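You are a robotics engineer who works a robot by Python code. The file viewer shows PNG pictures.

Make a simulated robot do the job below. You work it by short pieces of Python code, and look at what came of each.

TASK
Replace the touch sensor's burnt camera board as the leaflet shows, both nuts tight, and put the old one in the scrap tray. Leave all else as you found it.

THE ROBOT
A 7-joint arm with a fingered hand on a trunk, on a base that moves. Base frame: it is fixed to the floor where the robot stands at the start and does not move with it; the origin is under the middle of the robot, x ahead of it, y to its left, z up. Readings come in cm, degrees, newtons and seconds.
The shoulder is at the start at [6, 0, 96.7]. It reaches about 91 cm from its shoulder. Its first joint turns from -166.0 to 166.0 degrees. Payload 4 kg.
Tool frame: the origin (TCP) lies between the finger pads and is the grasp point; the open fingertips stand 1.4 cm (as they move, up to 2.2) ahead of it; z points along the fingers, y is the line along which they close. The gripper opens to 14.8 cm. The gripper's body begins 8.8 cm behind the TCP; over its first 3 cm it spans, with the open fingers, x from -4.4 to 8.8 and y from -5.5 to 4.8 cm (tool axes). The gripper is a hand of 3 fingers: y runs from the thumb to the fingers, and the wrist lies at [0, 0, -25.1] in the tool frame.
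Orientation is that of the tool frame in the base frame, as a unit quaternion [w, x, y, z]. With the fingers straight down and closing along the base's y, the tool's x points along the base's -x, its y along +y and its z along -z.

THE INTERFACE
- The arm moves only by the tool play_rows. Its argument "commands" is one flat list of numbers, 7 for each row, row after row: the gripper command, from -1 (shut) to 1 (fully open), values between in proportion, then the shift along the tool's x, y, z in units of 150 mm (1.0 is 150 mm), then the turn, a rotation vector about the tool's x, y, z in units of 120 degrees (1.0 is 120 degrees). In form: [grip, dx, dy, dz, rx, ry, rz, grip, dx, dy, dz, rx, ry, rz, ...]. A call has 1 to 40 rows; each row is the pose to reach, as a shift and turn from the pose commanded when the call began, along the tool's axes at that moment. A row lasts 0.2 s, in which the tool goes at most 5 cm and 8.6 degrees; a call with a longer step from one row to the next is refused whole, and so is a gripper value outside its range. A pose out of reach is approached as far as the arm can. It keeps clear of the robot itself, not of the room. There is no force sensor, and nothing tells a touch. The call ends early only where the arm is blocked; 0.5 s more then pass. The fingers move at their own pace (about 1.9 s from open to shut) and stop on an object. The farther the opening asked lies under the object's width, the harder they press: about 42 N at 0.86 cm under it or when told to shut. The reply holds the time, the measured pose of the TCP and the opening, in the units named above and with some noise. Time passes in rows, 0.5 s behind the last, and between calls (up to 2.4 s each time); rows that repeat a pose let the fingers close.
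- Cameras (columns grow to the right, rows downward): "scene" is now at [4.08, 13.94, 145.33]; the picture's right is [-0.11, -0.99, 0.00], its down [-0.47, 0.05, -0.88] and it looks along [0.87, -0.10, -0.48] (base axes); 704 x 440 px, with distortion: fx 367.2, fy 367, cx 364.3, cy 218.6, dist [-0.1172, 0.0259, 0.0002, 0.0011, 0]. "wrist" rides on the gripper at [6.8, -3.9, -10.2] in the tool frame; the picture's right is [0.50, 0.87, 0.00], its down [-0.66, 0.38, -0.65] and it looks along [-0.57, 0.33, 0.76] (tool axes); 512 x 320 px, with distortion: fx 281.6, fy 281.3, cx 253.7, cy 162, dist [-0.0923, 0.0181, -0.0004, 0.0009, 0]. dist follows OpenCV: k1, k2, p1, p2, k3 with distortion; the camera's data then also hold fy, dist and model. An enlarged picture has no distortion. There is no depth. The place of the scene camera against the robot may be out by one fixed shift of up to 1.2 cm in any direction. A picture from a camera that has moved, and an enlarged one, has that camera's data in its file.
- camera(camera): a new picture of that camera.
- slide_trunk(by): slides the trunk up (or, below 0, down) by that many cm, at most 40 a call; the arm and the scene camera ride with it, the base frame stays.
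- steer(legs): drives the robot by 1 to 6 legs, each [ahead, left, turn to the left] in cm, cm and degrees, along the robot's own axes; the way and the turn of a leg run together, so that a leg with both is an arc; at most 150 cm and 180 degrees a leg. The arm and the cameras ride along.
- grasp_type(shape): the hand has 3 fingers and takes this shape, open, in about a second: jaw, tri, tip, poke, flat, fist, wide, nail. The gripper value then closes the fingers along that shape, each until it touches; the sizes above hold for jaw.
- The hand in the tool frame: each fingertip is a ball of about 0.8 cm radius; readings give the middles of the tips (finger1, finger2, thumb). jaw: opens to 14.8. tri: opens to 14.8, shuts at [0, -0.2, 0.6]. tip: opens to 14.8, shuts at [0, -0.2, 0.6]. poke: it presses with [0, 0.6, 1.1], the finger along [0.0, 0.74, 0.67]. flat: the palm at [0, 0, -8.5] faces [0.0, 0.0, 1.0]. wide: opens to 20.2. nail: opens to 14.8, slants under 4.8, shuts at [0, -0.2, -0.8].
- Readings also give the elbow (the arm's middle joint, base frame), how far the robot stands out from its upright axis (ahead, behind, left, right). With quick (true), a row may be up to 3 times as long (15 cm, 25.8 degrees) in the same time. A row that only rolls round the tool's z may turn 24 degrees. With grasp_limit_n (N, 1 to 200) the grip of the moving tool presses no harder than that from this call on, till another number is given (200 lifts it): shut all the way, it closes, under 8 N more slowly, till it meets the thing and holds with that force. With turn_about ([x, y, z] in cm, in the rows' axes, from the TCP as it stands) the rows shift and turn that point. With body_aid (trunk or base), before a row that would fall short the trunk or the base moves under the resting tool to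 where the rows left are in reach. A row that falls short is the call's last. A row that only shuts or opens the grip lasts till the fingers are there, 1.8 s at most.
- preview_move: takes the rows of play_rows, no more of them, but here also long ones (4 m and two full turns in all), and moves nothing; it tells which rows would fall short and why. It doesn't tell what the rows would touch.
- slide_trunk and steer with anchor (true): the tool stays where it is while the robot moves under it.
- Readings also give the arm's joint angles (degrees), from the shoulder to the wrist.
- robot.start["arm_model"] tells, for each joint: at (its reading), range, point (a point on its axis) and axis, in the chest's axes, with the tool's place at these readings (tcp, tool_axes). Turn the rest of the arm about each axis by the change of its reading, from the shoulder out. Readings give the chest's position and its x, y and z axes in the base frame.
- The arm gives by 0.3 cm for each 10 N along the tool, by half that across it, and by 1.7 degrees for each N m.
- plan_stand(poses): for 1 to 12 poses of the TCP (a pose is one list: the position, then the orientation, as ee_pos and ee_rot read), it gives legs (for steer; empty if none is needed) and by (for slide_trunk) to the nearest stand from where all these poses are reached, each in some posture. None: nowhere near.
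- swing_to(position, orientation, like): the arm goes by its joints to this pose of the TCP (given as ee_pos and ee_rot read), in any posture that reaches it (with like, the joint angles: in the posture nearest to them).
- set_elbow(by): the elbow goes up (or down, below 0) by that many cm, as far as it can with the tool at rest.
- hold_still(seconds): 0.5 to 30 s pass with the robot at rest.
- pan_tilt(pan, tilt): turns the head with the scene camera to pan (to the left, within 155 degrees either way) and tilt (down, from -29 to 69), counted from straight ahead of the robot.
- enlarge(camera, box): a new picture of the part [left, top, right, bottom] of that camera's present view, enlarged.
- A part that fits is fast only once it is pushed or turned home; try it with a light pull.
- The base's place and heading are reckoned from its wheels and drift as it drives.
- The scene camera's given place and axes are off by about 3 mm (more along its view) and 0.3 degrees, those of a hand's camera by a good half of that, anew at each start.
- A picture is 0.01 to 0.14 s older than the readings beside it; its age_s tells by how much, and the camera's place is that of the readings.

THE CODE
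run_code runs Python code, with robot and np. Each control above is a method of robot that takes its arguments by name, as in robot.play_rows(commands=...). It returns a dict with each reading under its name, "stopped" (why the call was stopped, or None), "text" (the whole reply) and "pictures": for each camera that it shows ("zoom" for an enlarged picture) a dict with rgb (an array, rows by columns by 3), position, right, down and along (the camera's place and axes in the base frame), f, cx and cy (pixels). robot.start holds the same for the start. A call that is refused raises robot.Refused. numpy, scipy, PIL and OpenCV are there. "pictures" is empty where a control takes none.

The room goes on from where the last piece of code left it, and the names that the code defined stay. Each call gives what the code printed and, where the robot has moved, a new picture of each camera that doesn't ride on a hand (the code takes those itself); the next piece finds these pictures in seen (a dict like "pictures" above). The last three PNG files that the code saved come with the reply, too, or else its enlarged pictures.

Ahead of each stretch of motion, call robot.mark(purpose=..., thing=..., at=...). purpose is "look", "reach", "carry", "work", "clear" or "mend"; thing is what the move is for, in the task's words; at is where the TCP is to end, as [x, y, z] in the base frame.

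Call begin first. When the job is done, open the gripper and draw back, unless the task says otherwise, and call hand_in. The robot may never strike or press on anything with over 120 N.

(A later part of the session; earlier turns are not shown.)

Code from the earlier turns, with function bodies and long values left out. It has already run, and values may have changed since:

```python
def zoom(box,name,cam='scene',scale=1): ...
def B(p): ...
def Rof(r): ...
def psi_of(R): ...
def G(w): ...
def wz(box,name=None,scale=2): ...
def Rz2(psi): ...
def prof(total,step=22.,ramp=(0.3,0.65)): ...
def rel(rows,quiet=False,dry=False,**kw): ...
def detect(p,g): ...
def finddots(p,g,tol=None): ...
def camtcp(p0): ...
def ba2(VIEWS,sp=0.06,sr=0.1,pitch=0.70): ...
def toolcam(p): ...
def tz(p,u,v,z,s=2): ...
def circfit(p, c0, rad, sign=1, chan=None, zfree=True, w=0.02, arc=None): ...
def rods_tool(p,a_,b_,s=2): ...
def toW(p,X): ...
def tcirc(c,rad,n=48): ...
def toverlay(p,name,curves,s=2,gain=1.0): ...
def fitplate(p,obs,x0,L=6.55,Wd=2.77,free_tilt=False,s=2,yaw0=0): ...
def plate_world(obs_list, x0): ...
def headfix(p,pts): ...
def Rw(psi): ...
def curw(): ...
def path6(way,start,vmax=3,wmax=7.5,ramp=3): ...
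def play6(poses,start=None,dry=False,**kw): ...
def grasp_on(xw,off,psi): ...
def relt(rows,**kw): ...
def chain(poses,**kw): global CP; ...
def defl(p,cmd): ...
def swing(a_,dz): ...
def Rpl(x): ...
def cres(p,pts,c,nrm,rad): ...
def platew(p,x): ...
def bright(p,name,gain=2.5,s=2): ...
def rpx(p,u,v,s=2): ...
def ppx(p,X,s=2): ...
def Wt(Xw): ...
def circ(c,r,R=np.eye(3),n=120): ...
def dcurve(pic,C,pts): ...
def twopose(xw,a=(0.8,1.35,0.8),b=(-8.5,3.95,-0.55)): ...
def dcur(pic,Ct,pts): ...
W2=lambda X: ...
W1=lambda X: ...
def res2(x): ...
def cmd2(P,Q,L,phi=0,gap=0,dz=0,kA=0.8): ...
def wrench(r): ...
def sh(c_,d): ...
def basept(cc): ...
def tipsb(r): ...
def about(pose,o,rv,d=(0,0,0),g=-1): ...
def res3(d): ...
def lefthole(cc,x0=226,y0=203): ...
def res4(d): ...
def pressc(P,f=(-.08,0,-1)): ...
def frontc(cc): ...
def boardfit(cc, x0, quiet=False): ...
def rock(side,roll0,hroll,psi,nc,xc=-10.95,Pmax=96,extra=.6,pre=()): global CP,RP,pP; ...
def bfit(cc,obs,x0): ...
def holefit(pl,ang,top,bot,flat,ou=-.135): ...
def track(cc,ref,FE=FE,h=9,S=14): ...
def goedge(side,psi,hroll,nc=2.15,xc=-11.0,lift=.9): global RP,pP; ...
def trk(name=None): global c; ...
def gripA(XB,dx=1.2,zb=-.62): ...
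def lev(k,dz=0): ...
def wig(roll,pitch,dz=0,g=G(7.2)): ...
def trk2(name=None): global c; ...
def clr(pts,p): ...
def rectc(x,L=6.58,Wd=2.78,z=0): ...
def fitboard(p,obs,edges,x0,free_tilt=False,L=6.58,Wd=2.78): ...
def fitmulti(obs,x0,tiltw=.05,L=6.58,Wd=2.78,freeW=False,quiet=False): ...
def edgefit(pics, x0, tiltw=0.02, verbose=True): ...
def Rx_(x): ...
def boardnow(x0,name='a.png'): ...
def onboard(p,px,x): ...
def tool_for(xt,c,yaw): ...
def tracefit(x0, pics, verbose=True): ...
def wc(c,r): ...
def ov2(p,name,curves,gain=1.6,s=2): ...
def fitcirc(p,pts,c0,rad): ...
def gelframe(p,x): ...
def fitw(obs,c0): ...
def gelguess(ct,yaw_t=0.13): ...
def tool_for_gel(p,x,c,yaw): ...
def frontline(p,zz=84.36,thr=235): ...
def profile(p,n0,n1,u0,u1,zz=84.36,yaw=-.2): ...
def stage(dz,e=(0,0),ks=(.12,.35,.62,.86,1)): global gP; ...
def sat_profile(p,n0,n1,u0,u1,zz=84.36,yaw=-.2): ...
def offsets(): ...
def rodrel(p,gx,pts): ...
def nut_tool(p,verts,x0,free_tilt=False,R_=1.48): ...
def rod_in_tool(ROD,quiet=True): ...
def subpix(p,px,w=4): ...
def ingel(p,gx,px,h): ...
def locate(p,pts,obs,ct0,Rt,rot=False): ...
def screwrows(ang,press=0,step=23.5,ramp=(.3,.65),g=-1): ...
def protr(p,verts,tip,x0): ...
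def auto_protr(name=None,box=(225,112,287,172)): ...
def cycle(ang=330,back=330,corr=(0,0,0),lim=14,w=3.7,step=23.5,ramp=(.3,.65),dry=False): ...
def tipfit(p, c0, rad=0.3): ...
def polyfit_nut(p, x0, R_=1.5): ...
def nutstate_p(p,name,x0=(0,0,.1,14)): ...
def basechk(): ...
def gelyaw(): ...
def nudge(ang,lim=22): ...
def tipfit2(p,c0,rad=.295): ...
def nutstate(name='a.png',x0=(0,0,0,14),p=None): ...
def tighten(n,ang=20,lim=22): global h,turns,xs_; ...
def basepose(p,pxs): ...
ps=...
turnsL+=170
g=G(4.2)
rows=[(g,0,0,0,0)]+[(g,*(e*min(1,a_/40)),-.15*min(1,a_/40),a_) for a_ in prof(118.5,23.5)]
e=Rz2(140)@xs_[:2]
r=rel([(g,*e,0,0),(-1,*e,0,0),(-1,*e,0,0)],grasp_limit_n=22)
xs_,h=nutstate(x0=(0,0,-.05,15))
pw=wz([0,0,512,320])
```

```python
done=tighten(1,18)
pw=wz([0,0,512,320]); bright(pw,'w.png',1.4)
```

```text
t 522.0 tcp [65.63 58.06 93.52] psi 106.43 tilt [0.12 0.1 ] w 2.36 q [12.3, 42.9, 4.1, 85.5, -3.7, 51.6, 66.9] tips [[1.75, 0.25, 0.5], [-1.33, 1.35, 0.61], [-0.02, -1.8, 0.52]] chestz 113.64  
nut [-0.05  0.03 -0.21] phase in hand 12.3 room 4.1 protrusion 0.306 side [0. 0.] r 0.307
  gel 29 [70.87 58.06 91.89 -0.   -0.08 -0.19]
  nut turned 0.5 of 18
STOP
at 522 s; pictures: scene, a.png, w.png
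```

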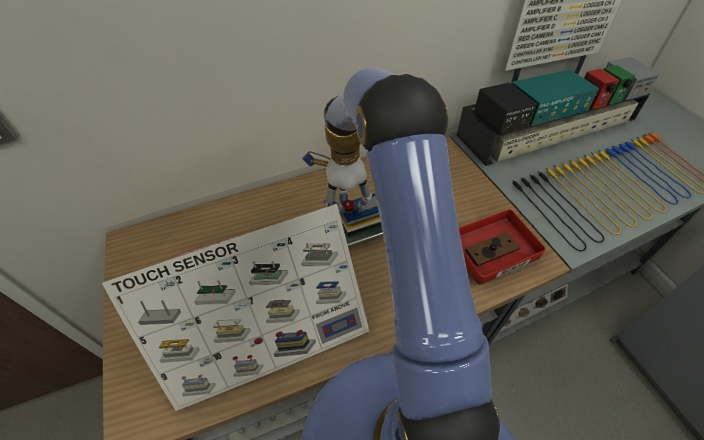

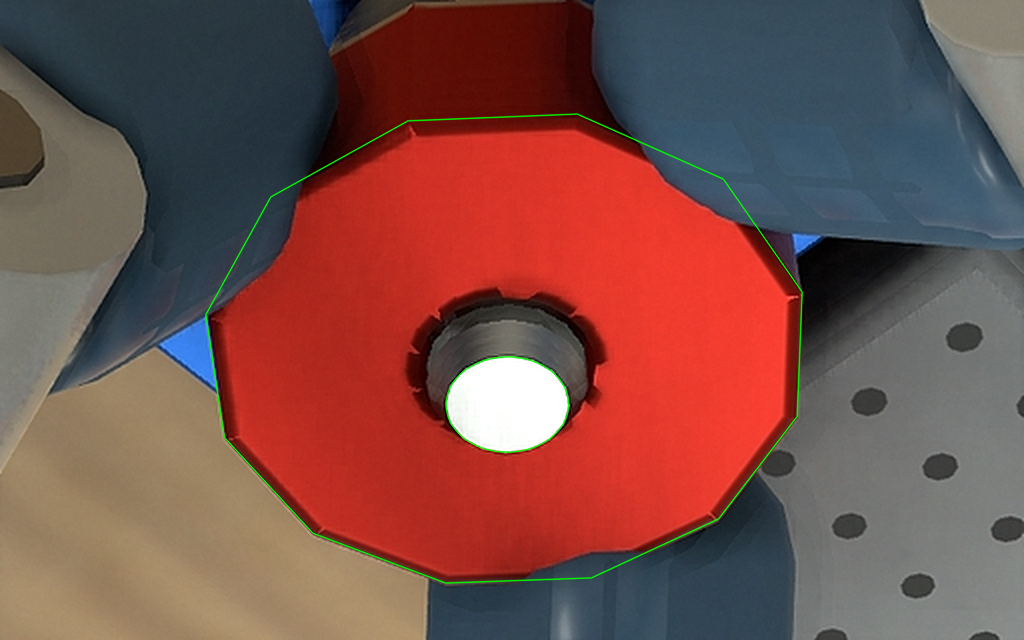

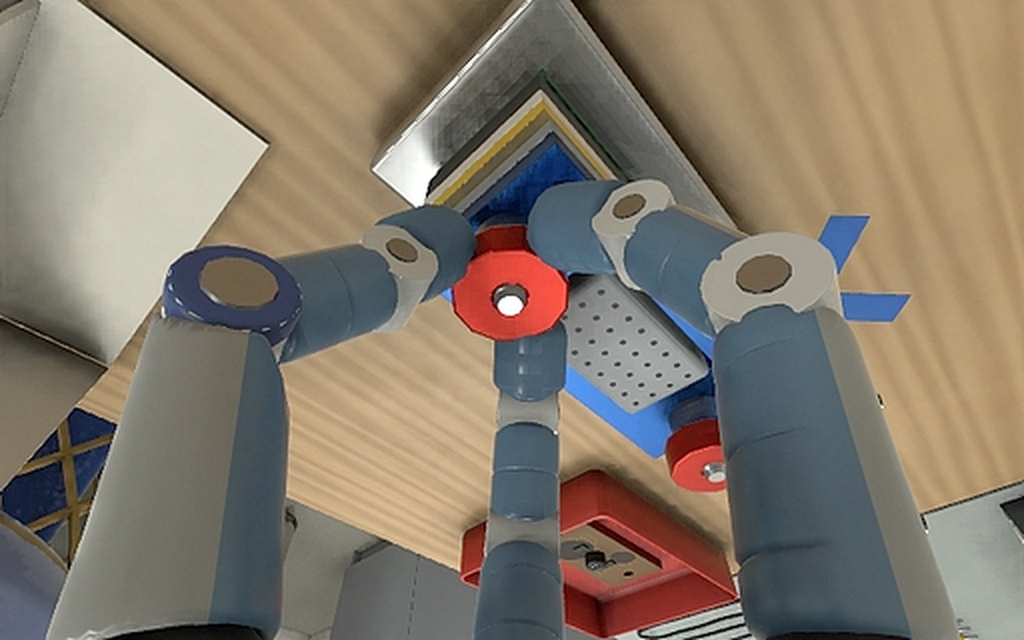

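```python
robot.mark(purpose='clear',thing='left nut',at=list(map(float,B([65.65,58,96.0]))))
g=G(4.5); e=Rz2(106.4)@xs_[:2]
r=rel([(g,0,0,0,0),(g,0,0,.6,0),(g,0,0,1.7,2),(g,.5,0,2.5,6)],quiet=True)
robot.mark(purpose='reach',thing='right nut',at=list(map(float,B([76.07,57.95,93.65]))))
E=np.array([10.42-.5,-.035])+e
r=rel([(g,E[0]*a,E[1]*a,z,25.7*b) for a,z,b in ((.15,.2,.2),(.42,.3,.45),(.7,.25,.7),(.92,0,.9),(1,-.5,1),(1,-1.3,1),(1,-2.0,1),(1,-2.37,1))])
xs_,h=nutstate(x0=(0,0,-.05,15))
robot.mark(purpose='work',thing='right nut',at=list(map(float,B([76.07,57.95,93.65]))))
e=Rz2(138)@xs_[:2]; RM=[psi_of(Rof(r))-xs_[3]]
if np.abs(xs_[:2]).max()<.35:
    r=rel([(g,*e,0,0),(-1,*e,0,0),(-1,*e,0,0)],grasp_limit_n=22); xs_,h=nutstate(x0=(0,0,-.05,15))
    done=tighten(1,17); done=tighten(1,17)
pw=wz([0,0,512,320]); bright(pw,'w.png',1.4)
```

```text
t 526.0 tcp [76.15 57.89 93.85] psi 137.15 tilt [-0.09 -0.13] w 4.61 q [27.1, 47.3, 11.0, 77.2, -9.5, 56.5, 28.9] tips [[2.63, 1.47, 0.56], [-2.6, 1.46, 0.58], [0.1, -3.02, 0.6]] chestz 113.67  
nut [ 0.04 -0.08  0.07] phase in hand 14.4 room 2.7 protrusion 0.285 side [-0. -0.] r 0.307
t 527.9 tcp [76.15 57.83 93.77] psi 137.15 tilt [-0.09 -0.13] w 2.47 q [27.1, 47.2, 11.0, 77.6, -9.5, 56.2, 28.9] tips [[1.72, 1.03, 0.59], [-1.68, 0.95, 0.53], [0.01, -2.03, 0.39]] chestz 113.67  
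nut [ 0.08 -0.01 -0.02] phase in hand 14.4 room 2.7 protrusion 0.295 side [-0. -0.] r 0.307
t 529.2 tcp [76.13 58.01 93.72] psi 120.64 tilt [-0.11 -0.  ] w 2.52 q [24.5, 47.1, 6.9, 77.4, -6.0, 56.1, 43.3] tips [[1.83, 0.62, 0.54], [-1.44, 1.2, 0.49], [-0.01, -1.92, 0.36]] chestz 113.67  
nut [-0.05  0.01 -0.01] phase in hand 28.3 room 2.3 protrusion 0.288 side [-0.   -0.01] r 0.307
  gel 22 [70.93 58.06 91.9   0.12 -0.18 -0.17]
  nut turned 0.4 of 17
STOP
t 530.5 tcp [76.14 57.87 93.75] psi 104.11 tilt [-0.21  0.14] w 2.52 q [22.1, 46.8, 2.8, 77.5, -2.4, 55.7, 57.5] tips [[1.18, 1.42, 0.48], [-1.26, 1.24, 0.54], [0.02, -2.02, 0.52]] chestz 113.67  
nut [-0.04 -0.09 -0.03] phase in hand 11.5 room 2.6 protrusion 0.289 side [-0. -0.] r 0.307
  gel 28 [70.84 57.89 91.93  0.02 -0.05 -0.1 ]
  nut turned -0.3 of 17
STOP
at 530 s; pictures: scene, a.png, w.png
```

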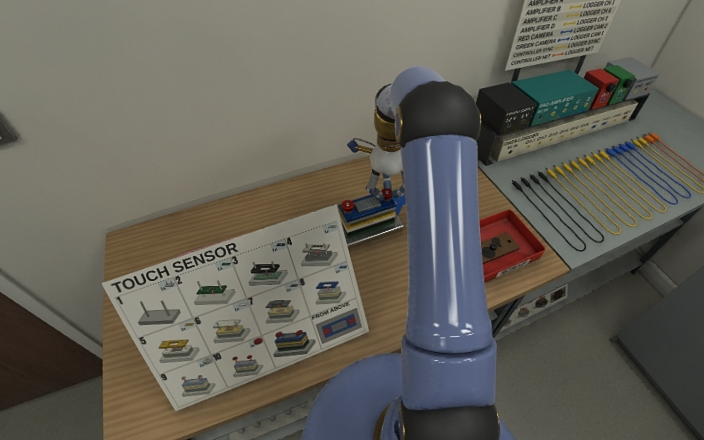

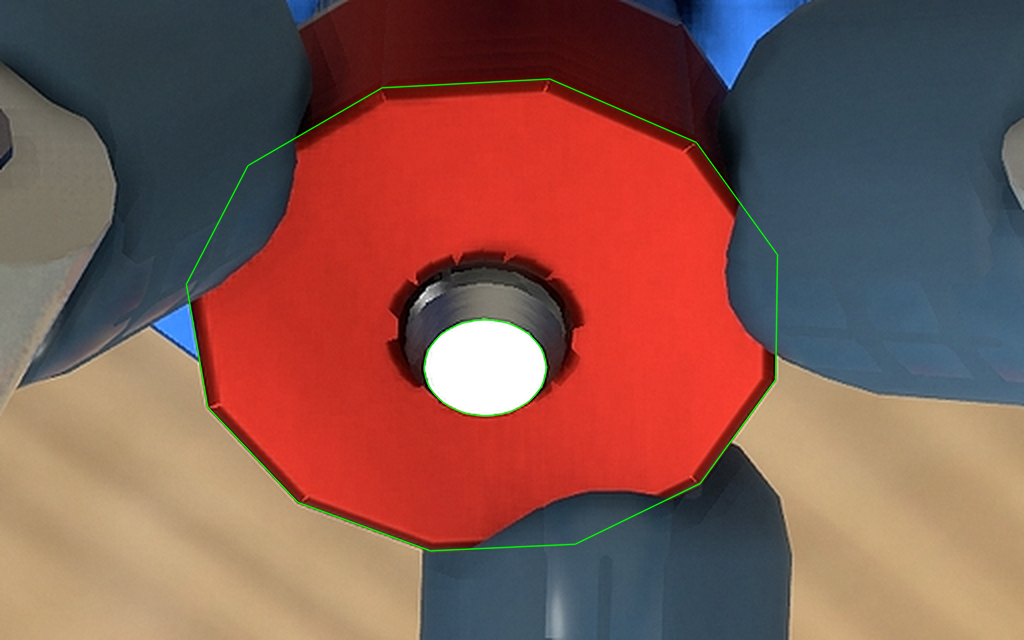

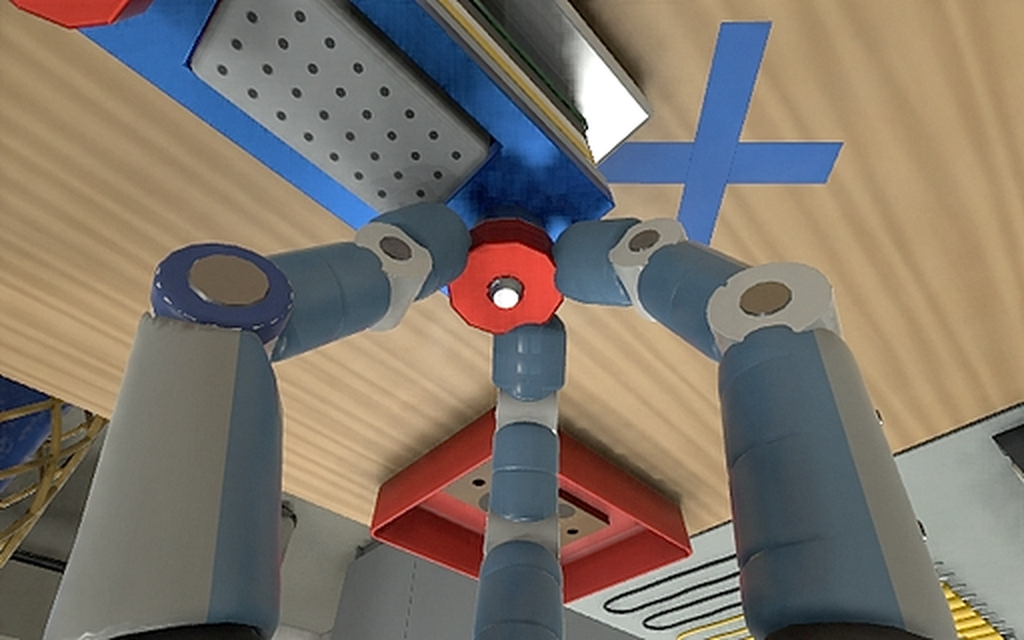

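```python
robot.mark(purpose='clear',thing='touch sensor',at=list(map(float,B([90,46,110]))))
r=rel([(G(5),0,0,0,0),(G(5),0,0,.7,0),(G(5.6),0,0,2.2,0),(G(6.5),.3,-.3,4.4,1),(G(8),1.6,-1.4,7.2,4),(G(9.5),4,-3.4,10,9),(G(11),7,-6,12.6,15),(G(12.5),10,-8.6,14.6,21),(G(14),12.5,-10.7,15.7,25),(1,13.8,-11.8,16.2,27)],grasp_limit_n=200)
ZP=zoom([325,160,425,250],'c.png',scale=2); bright(ZP,'c.png',1.6)
ZL=zoom([100,200,375,412],'a.png',scale=2); bright(ZL,'a.png',1.3)
pw=wz([0,0,512,320]); bright(pw,'w.png',1.4)
```

```text
t 534.0 tcp [ 89.72  45.84 110.06] psi 130.57 tilt [0. 0.] w 11.65 q [44.1, 30.1, 7.5, 77.1, -4.0, 73.1, 13.5] tips [[5.99, 3.44, 0.72], [-6.04, 3.49, 0.73], [0.03, -6.87, 0.67]] chestz 113.79
at 534 s; pictures: scene, c.png, a.png, w.png
```

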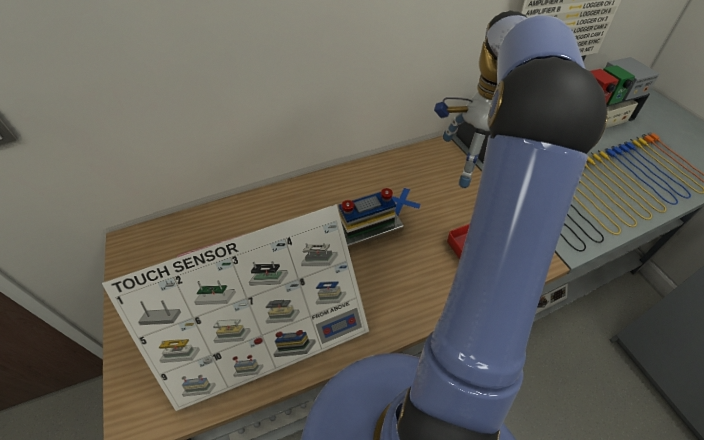

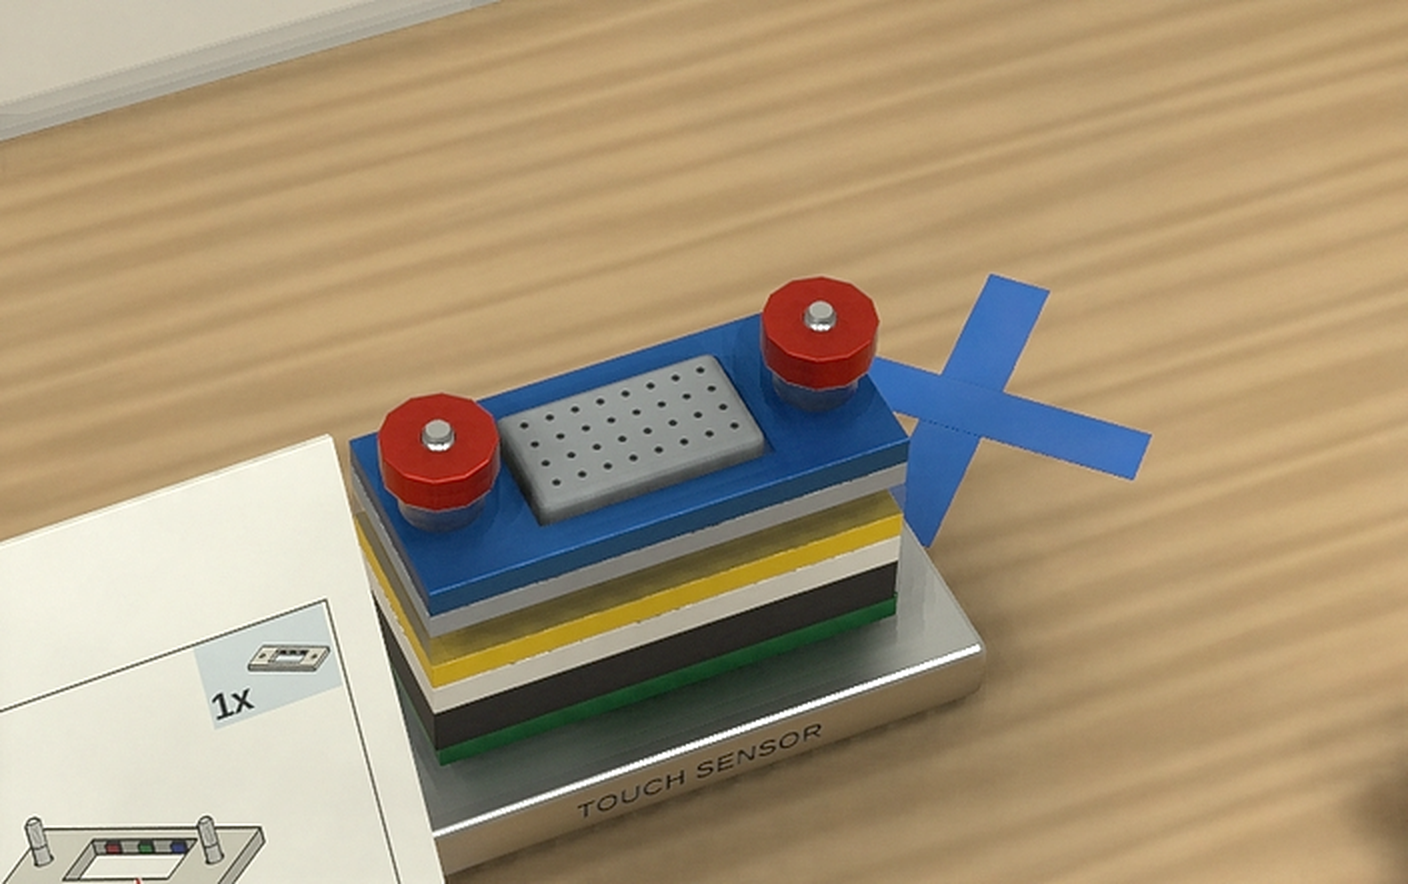

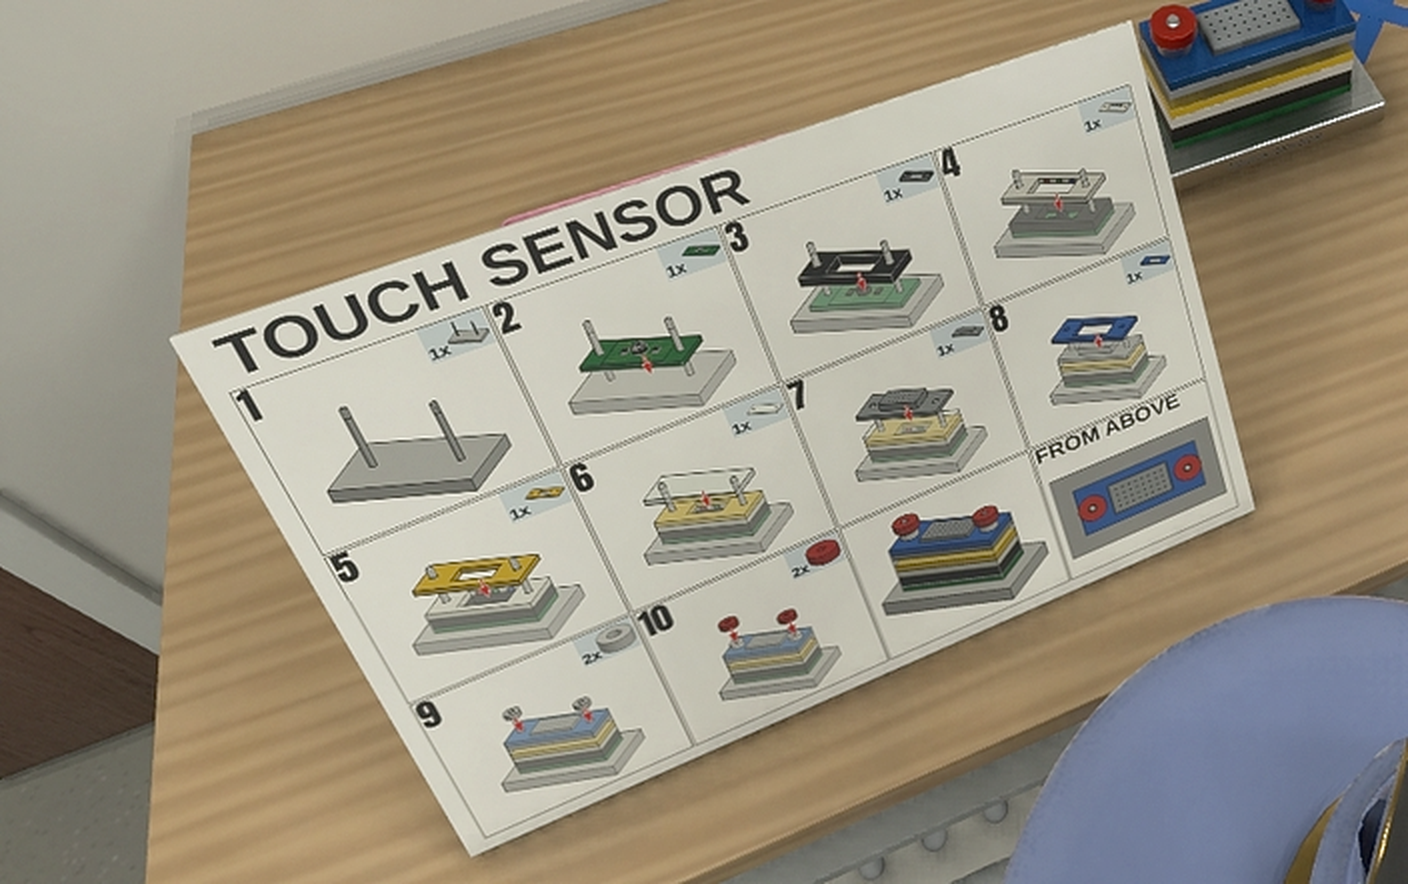

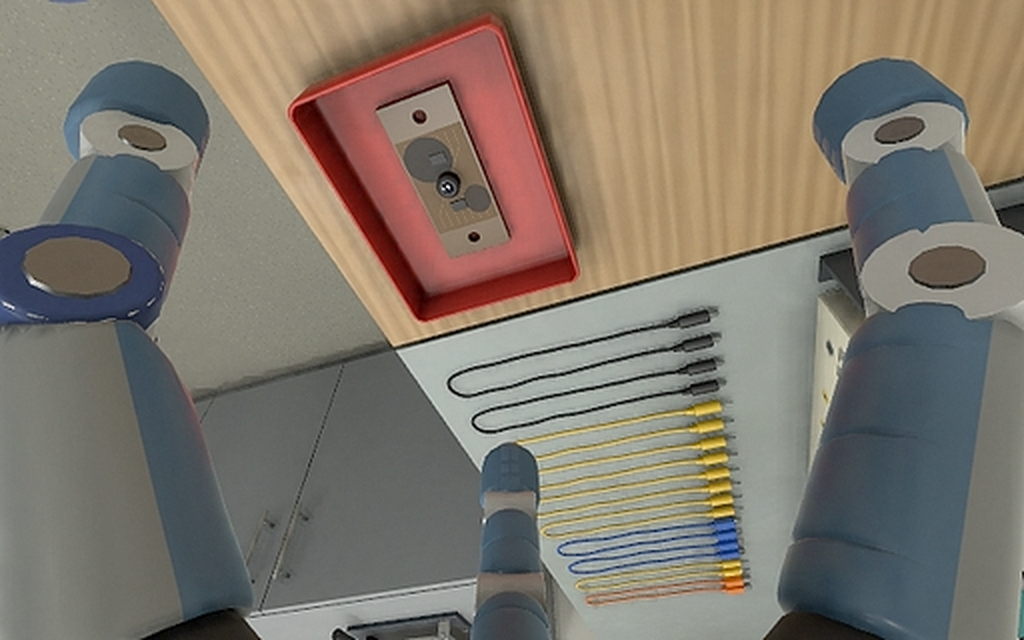

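Request:
hand_in()

```text
Handed in.
```

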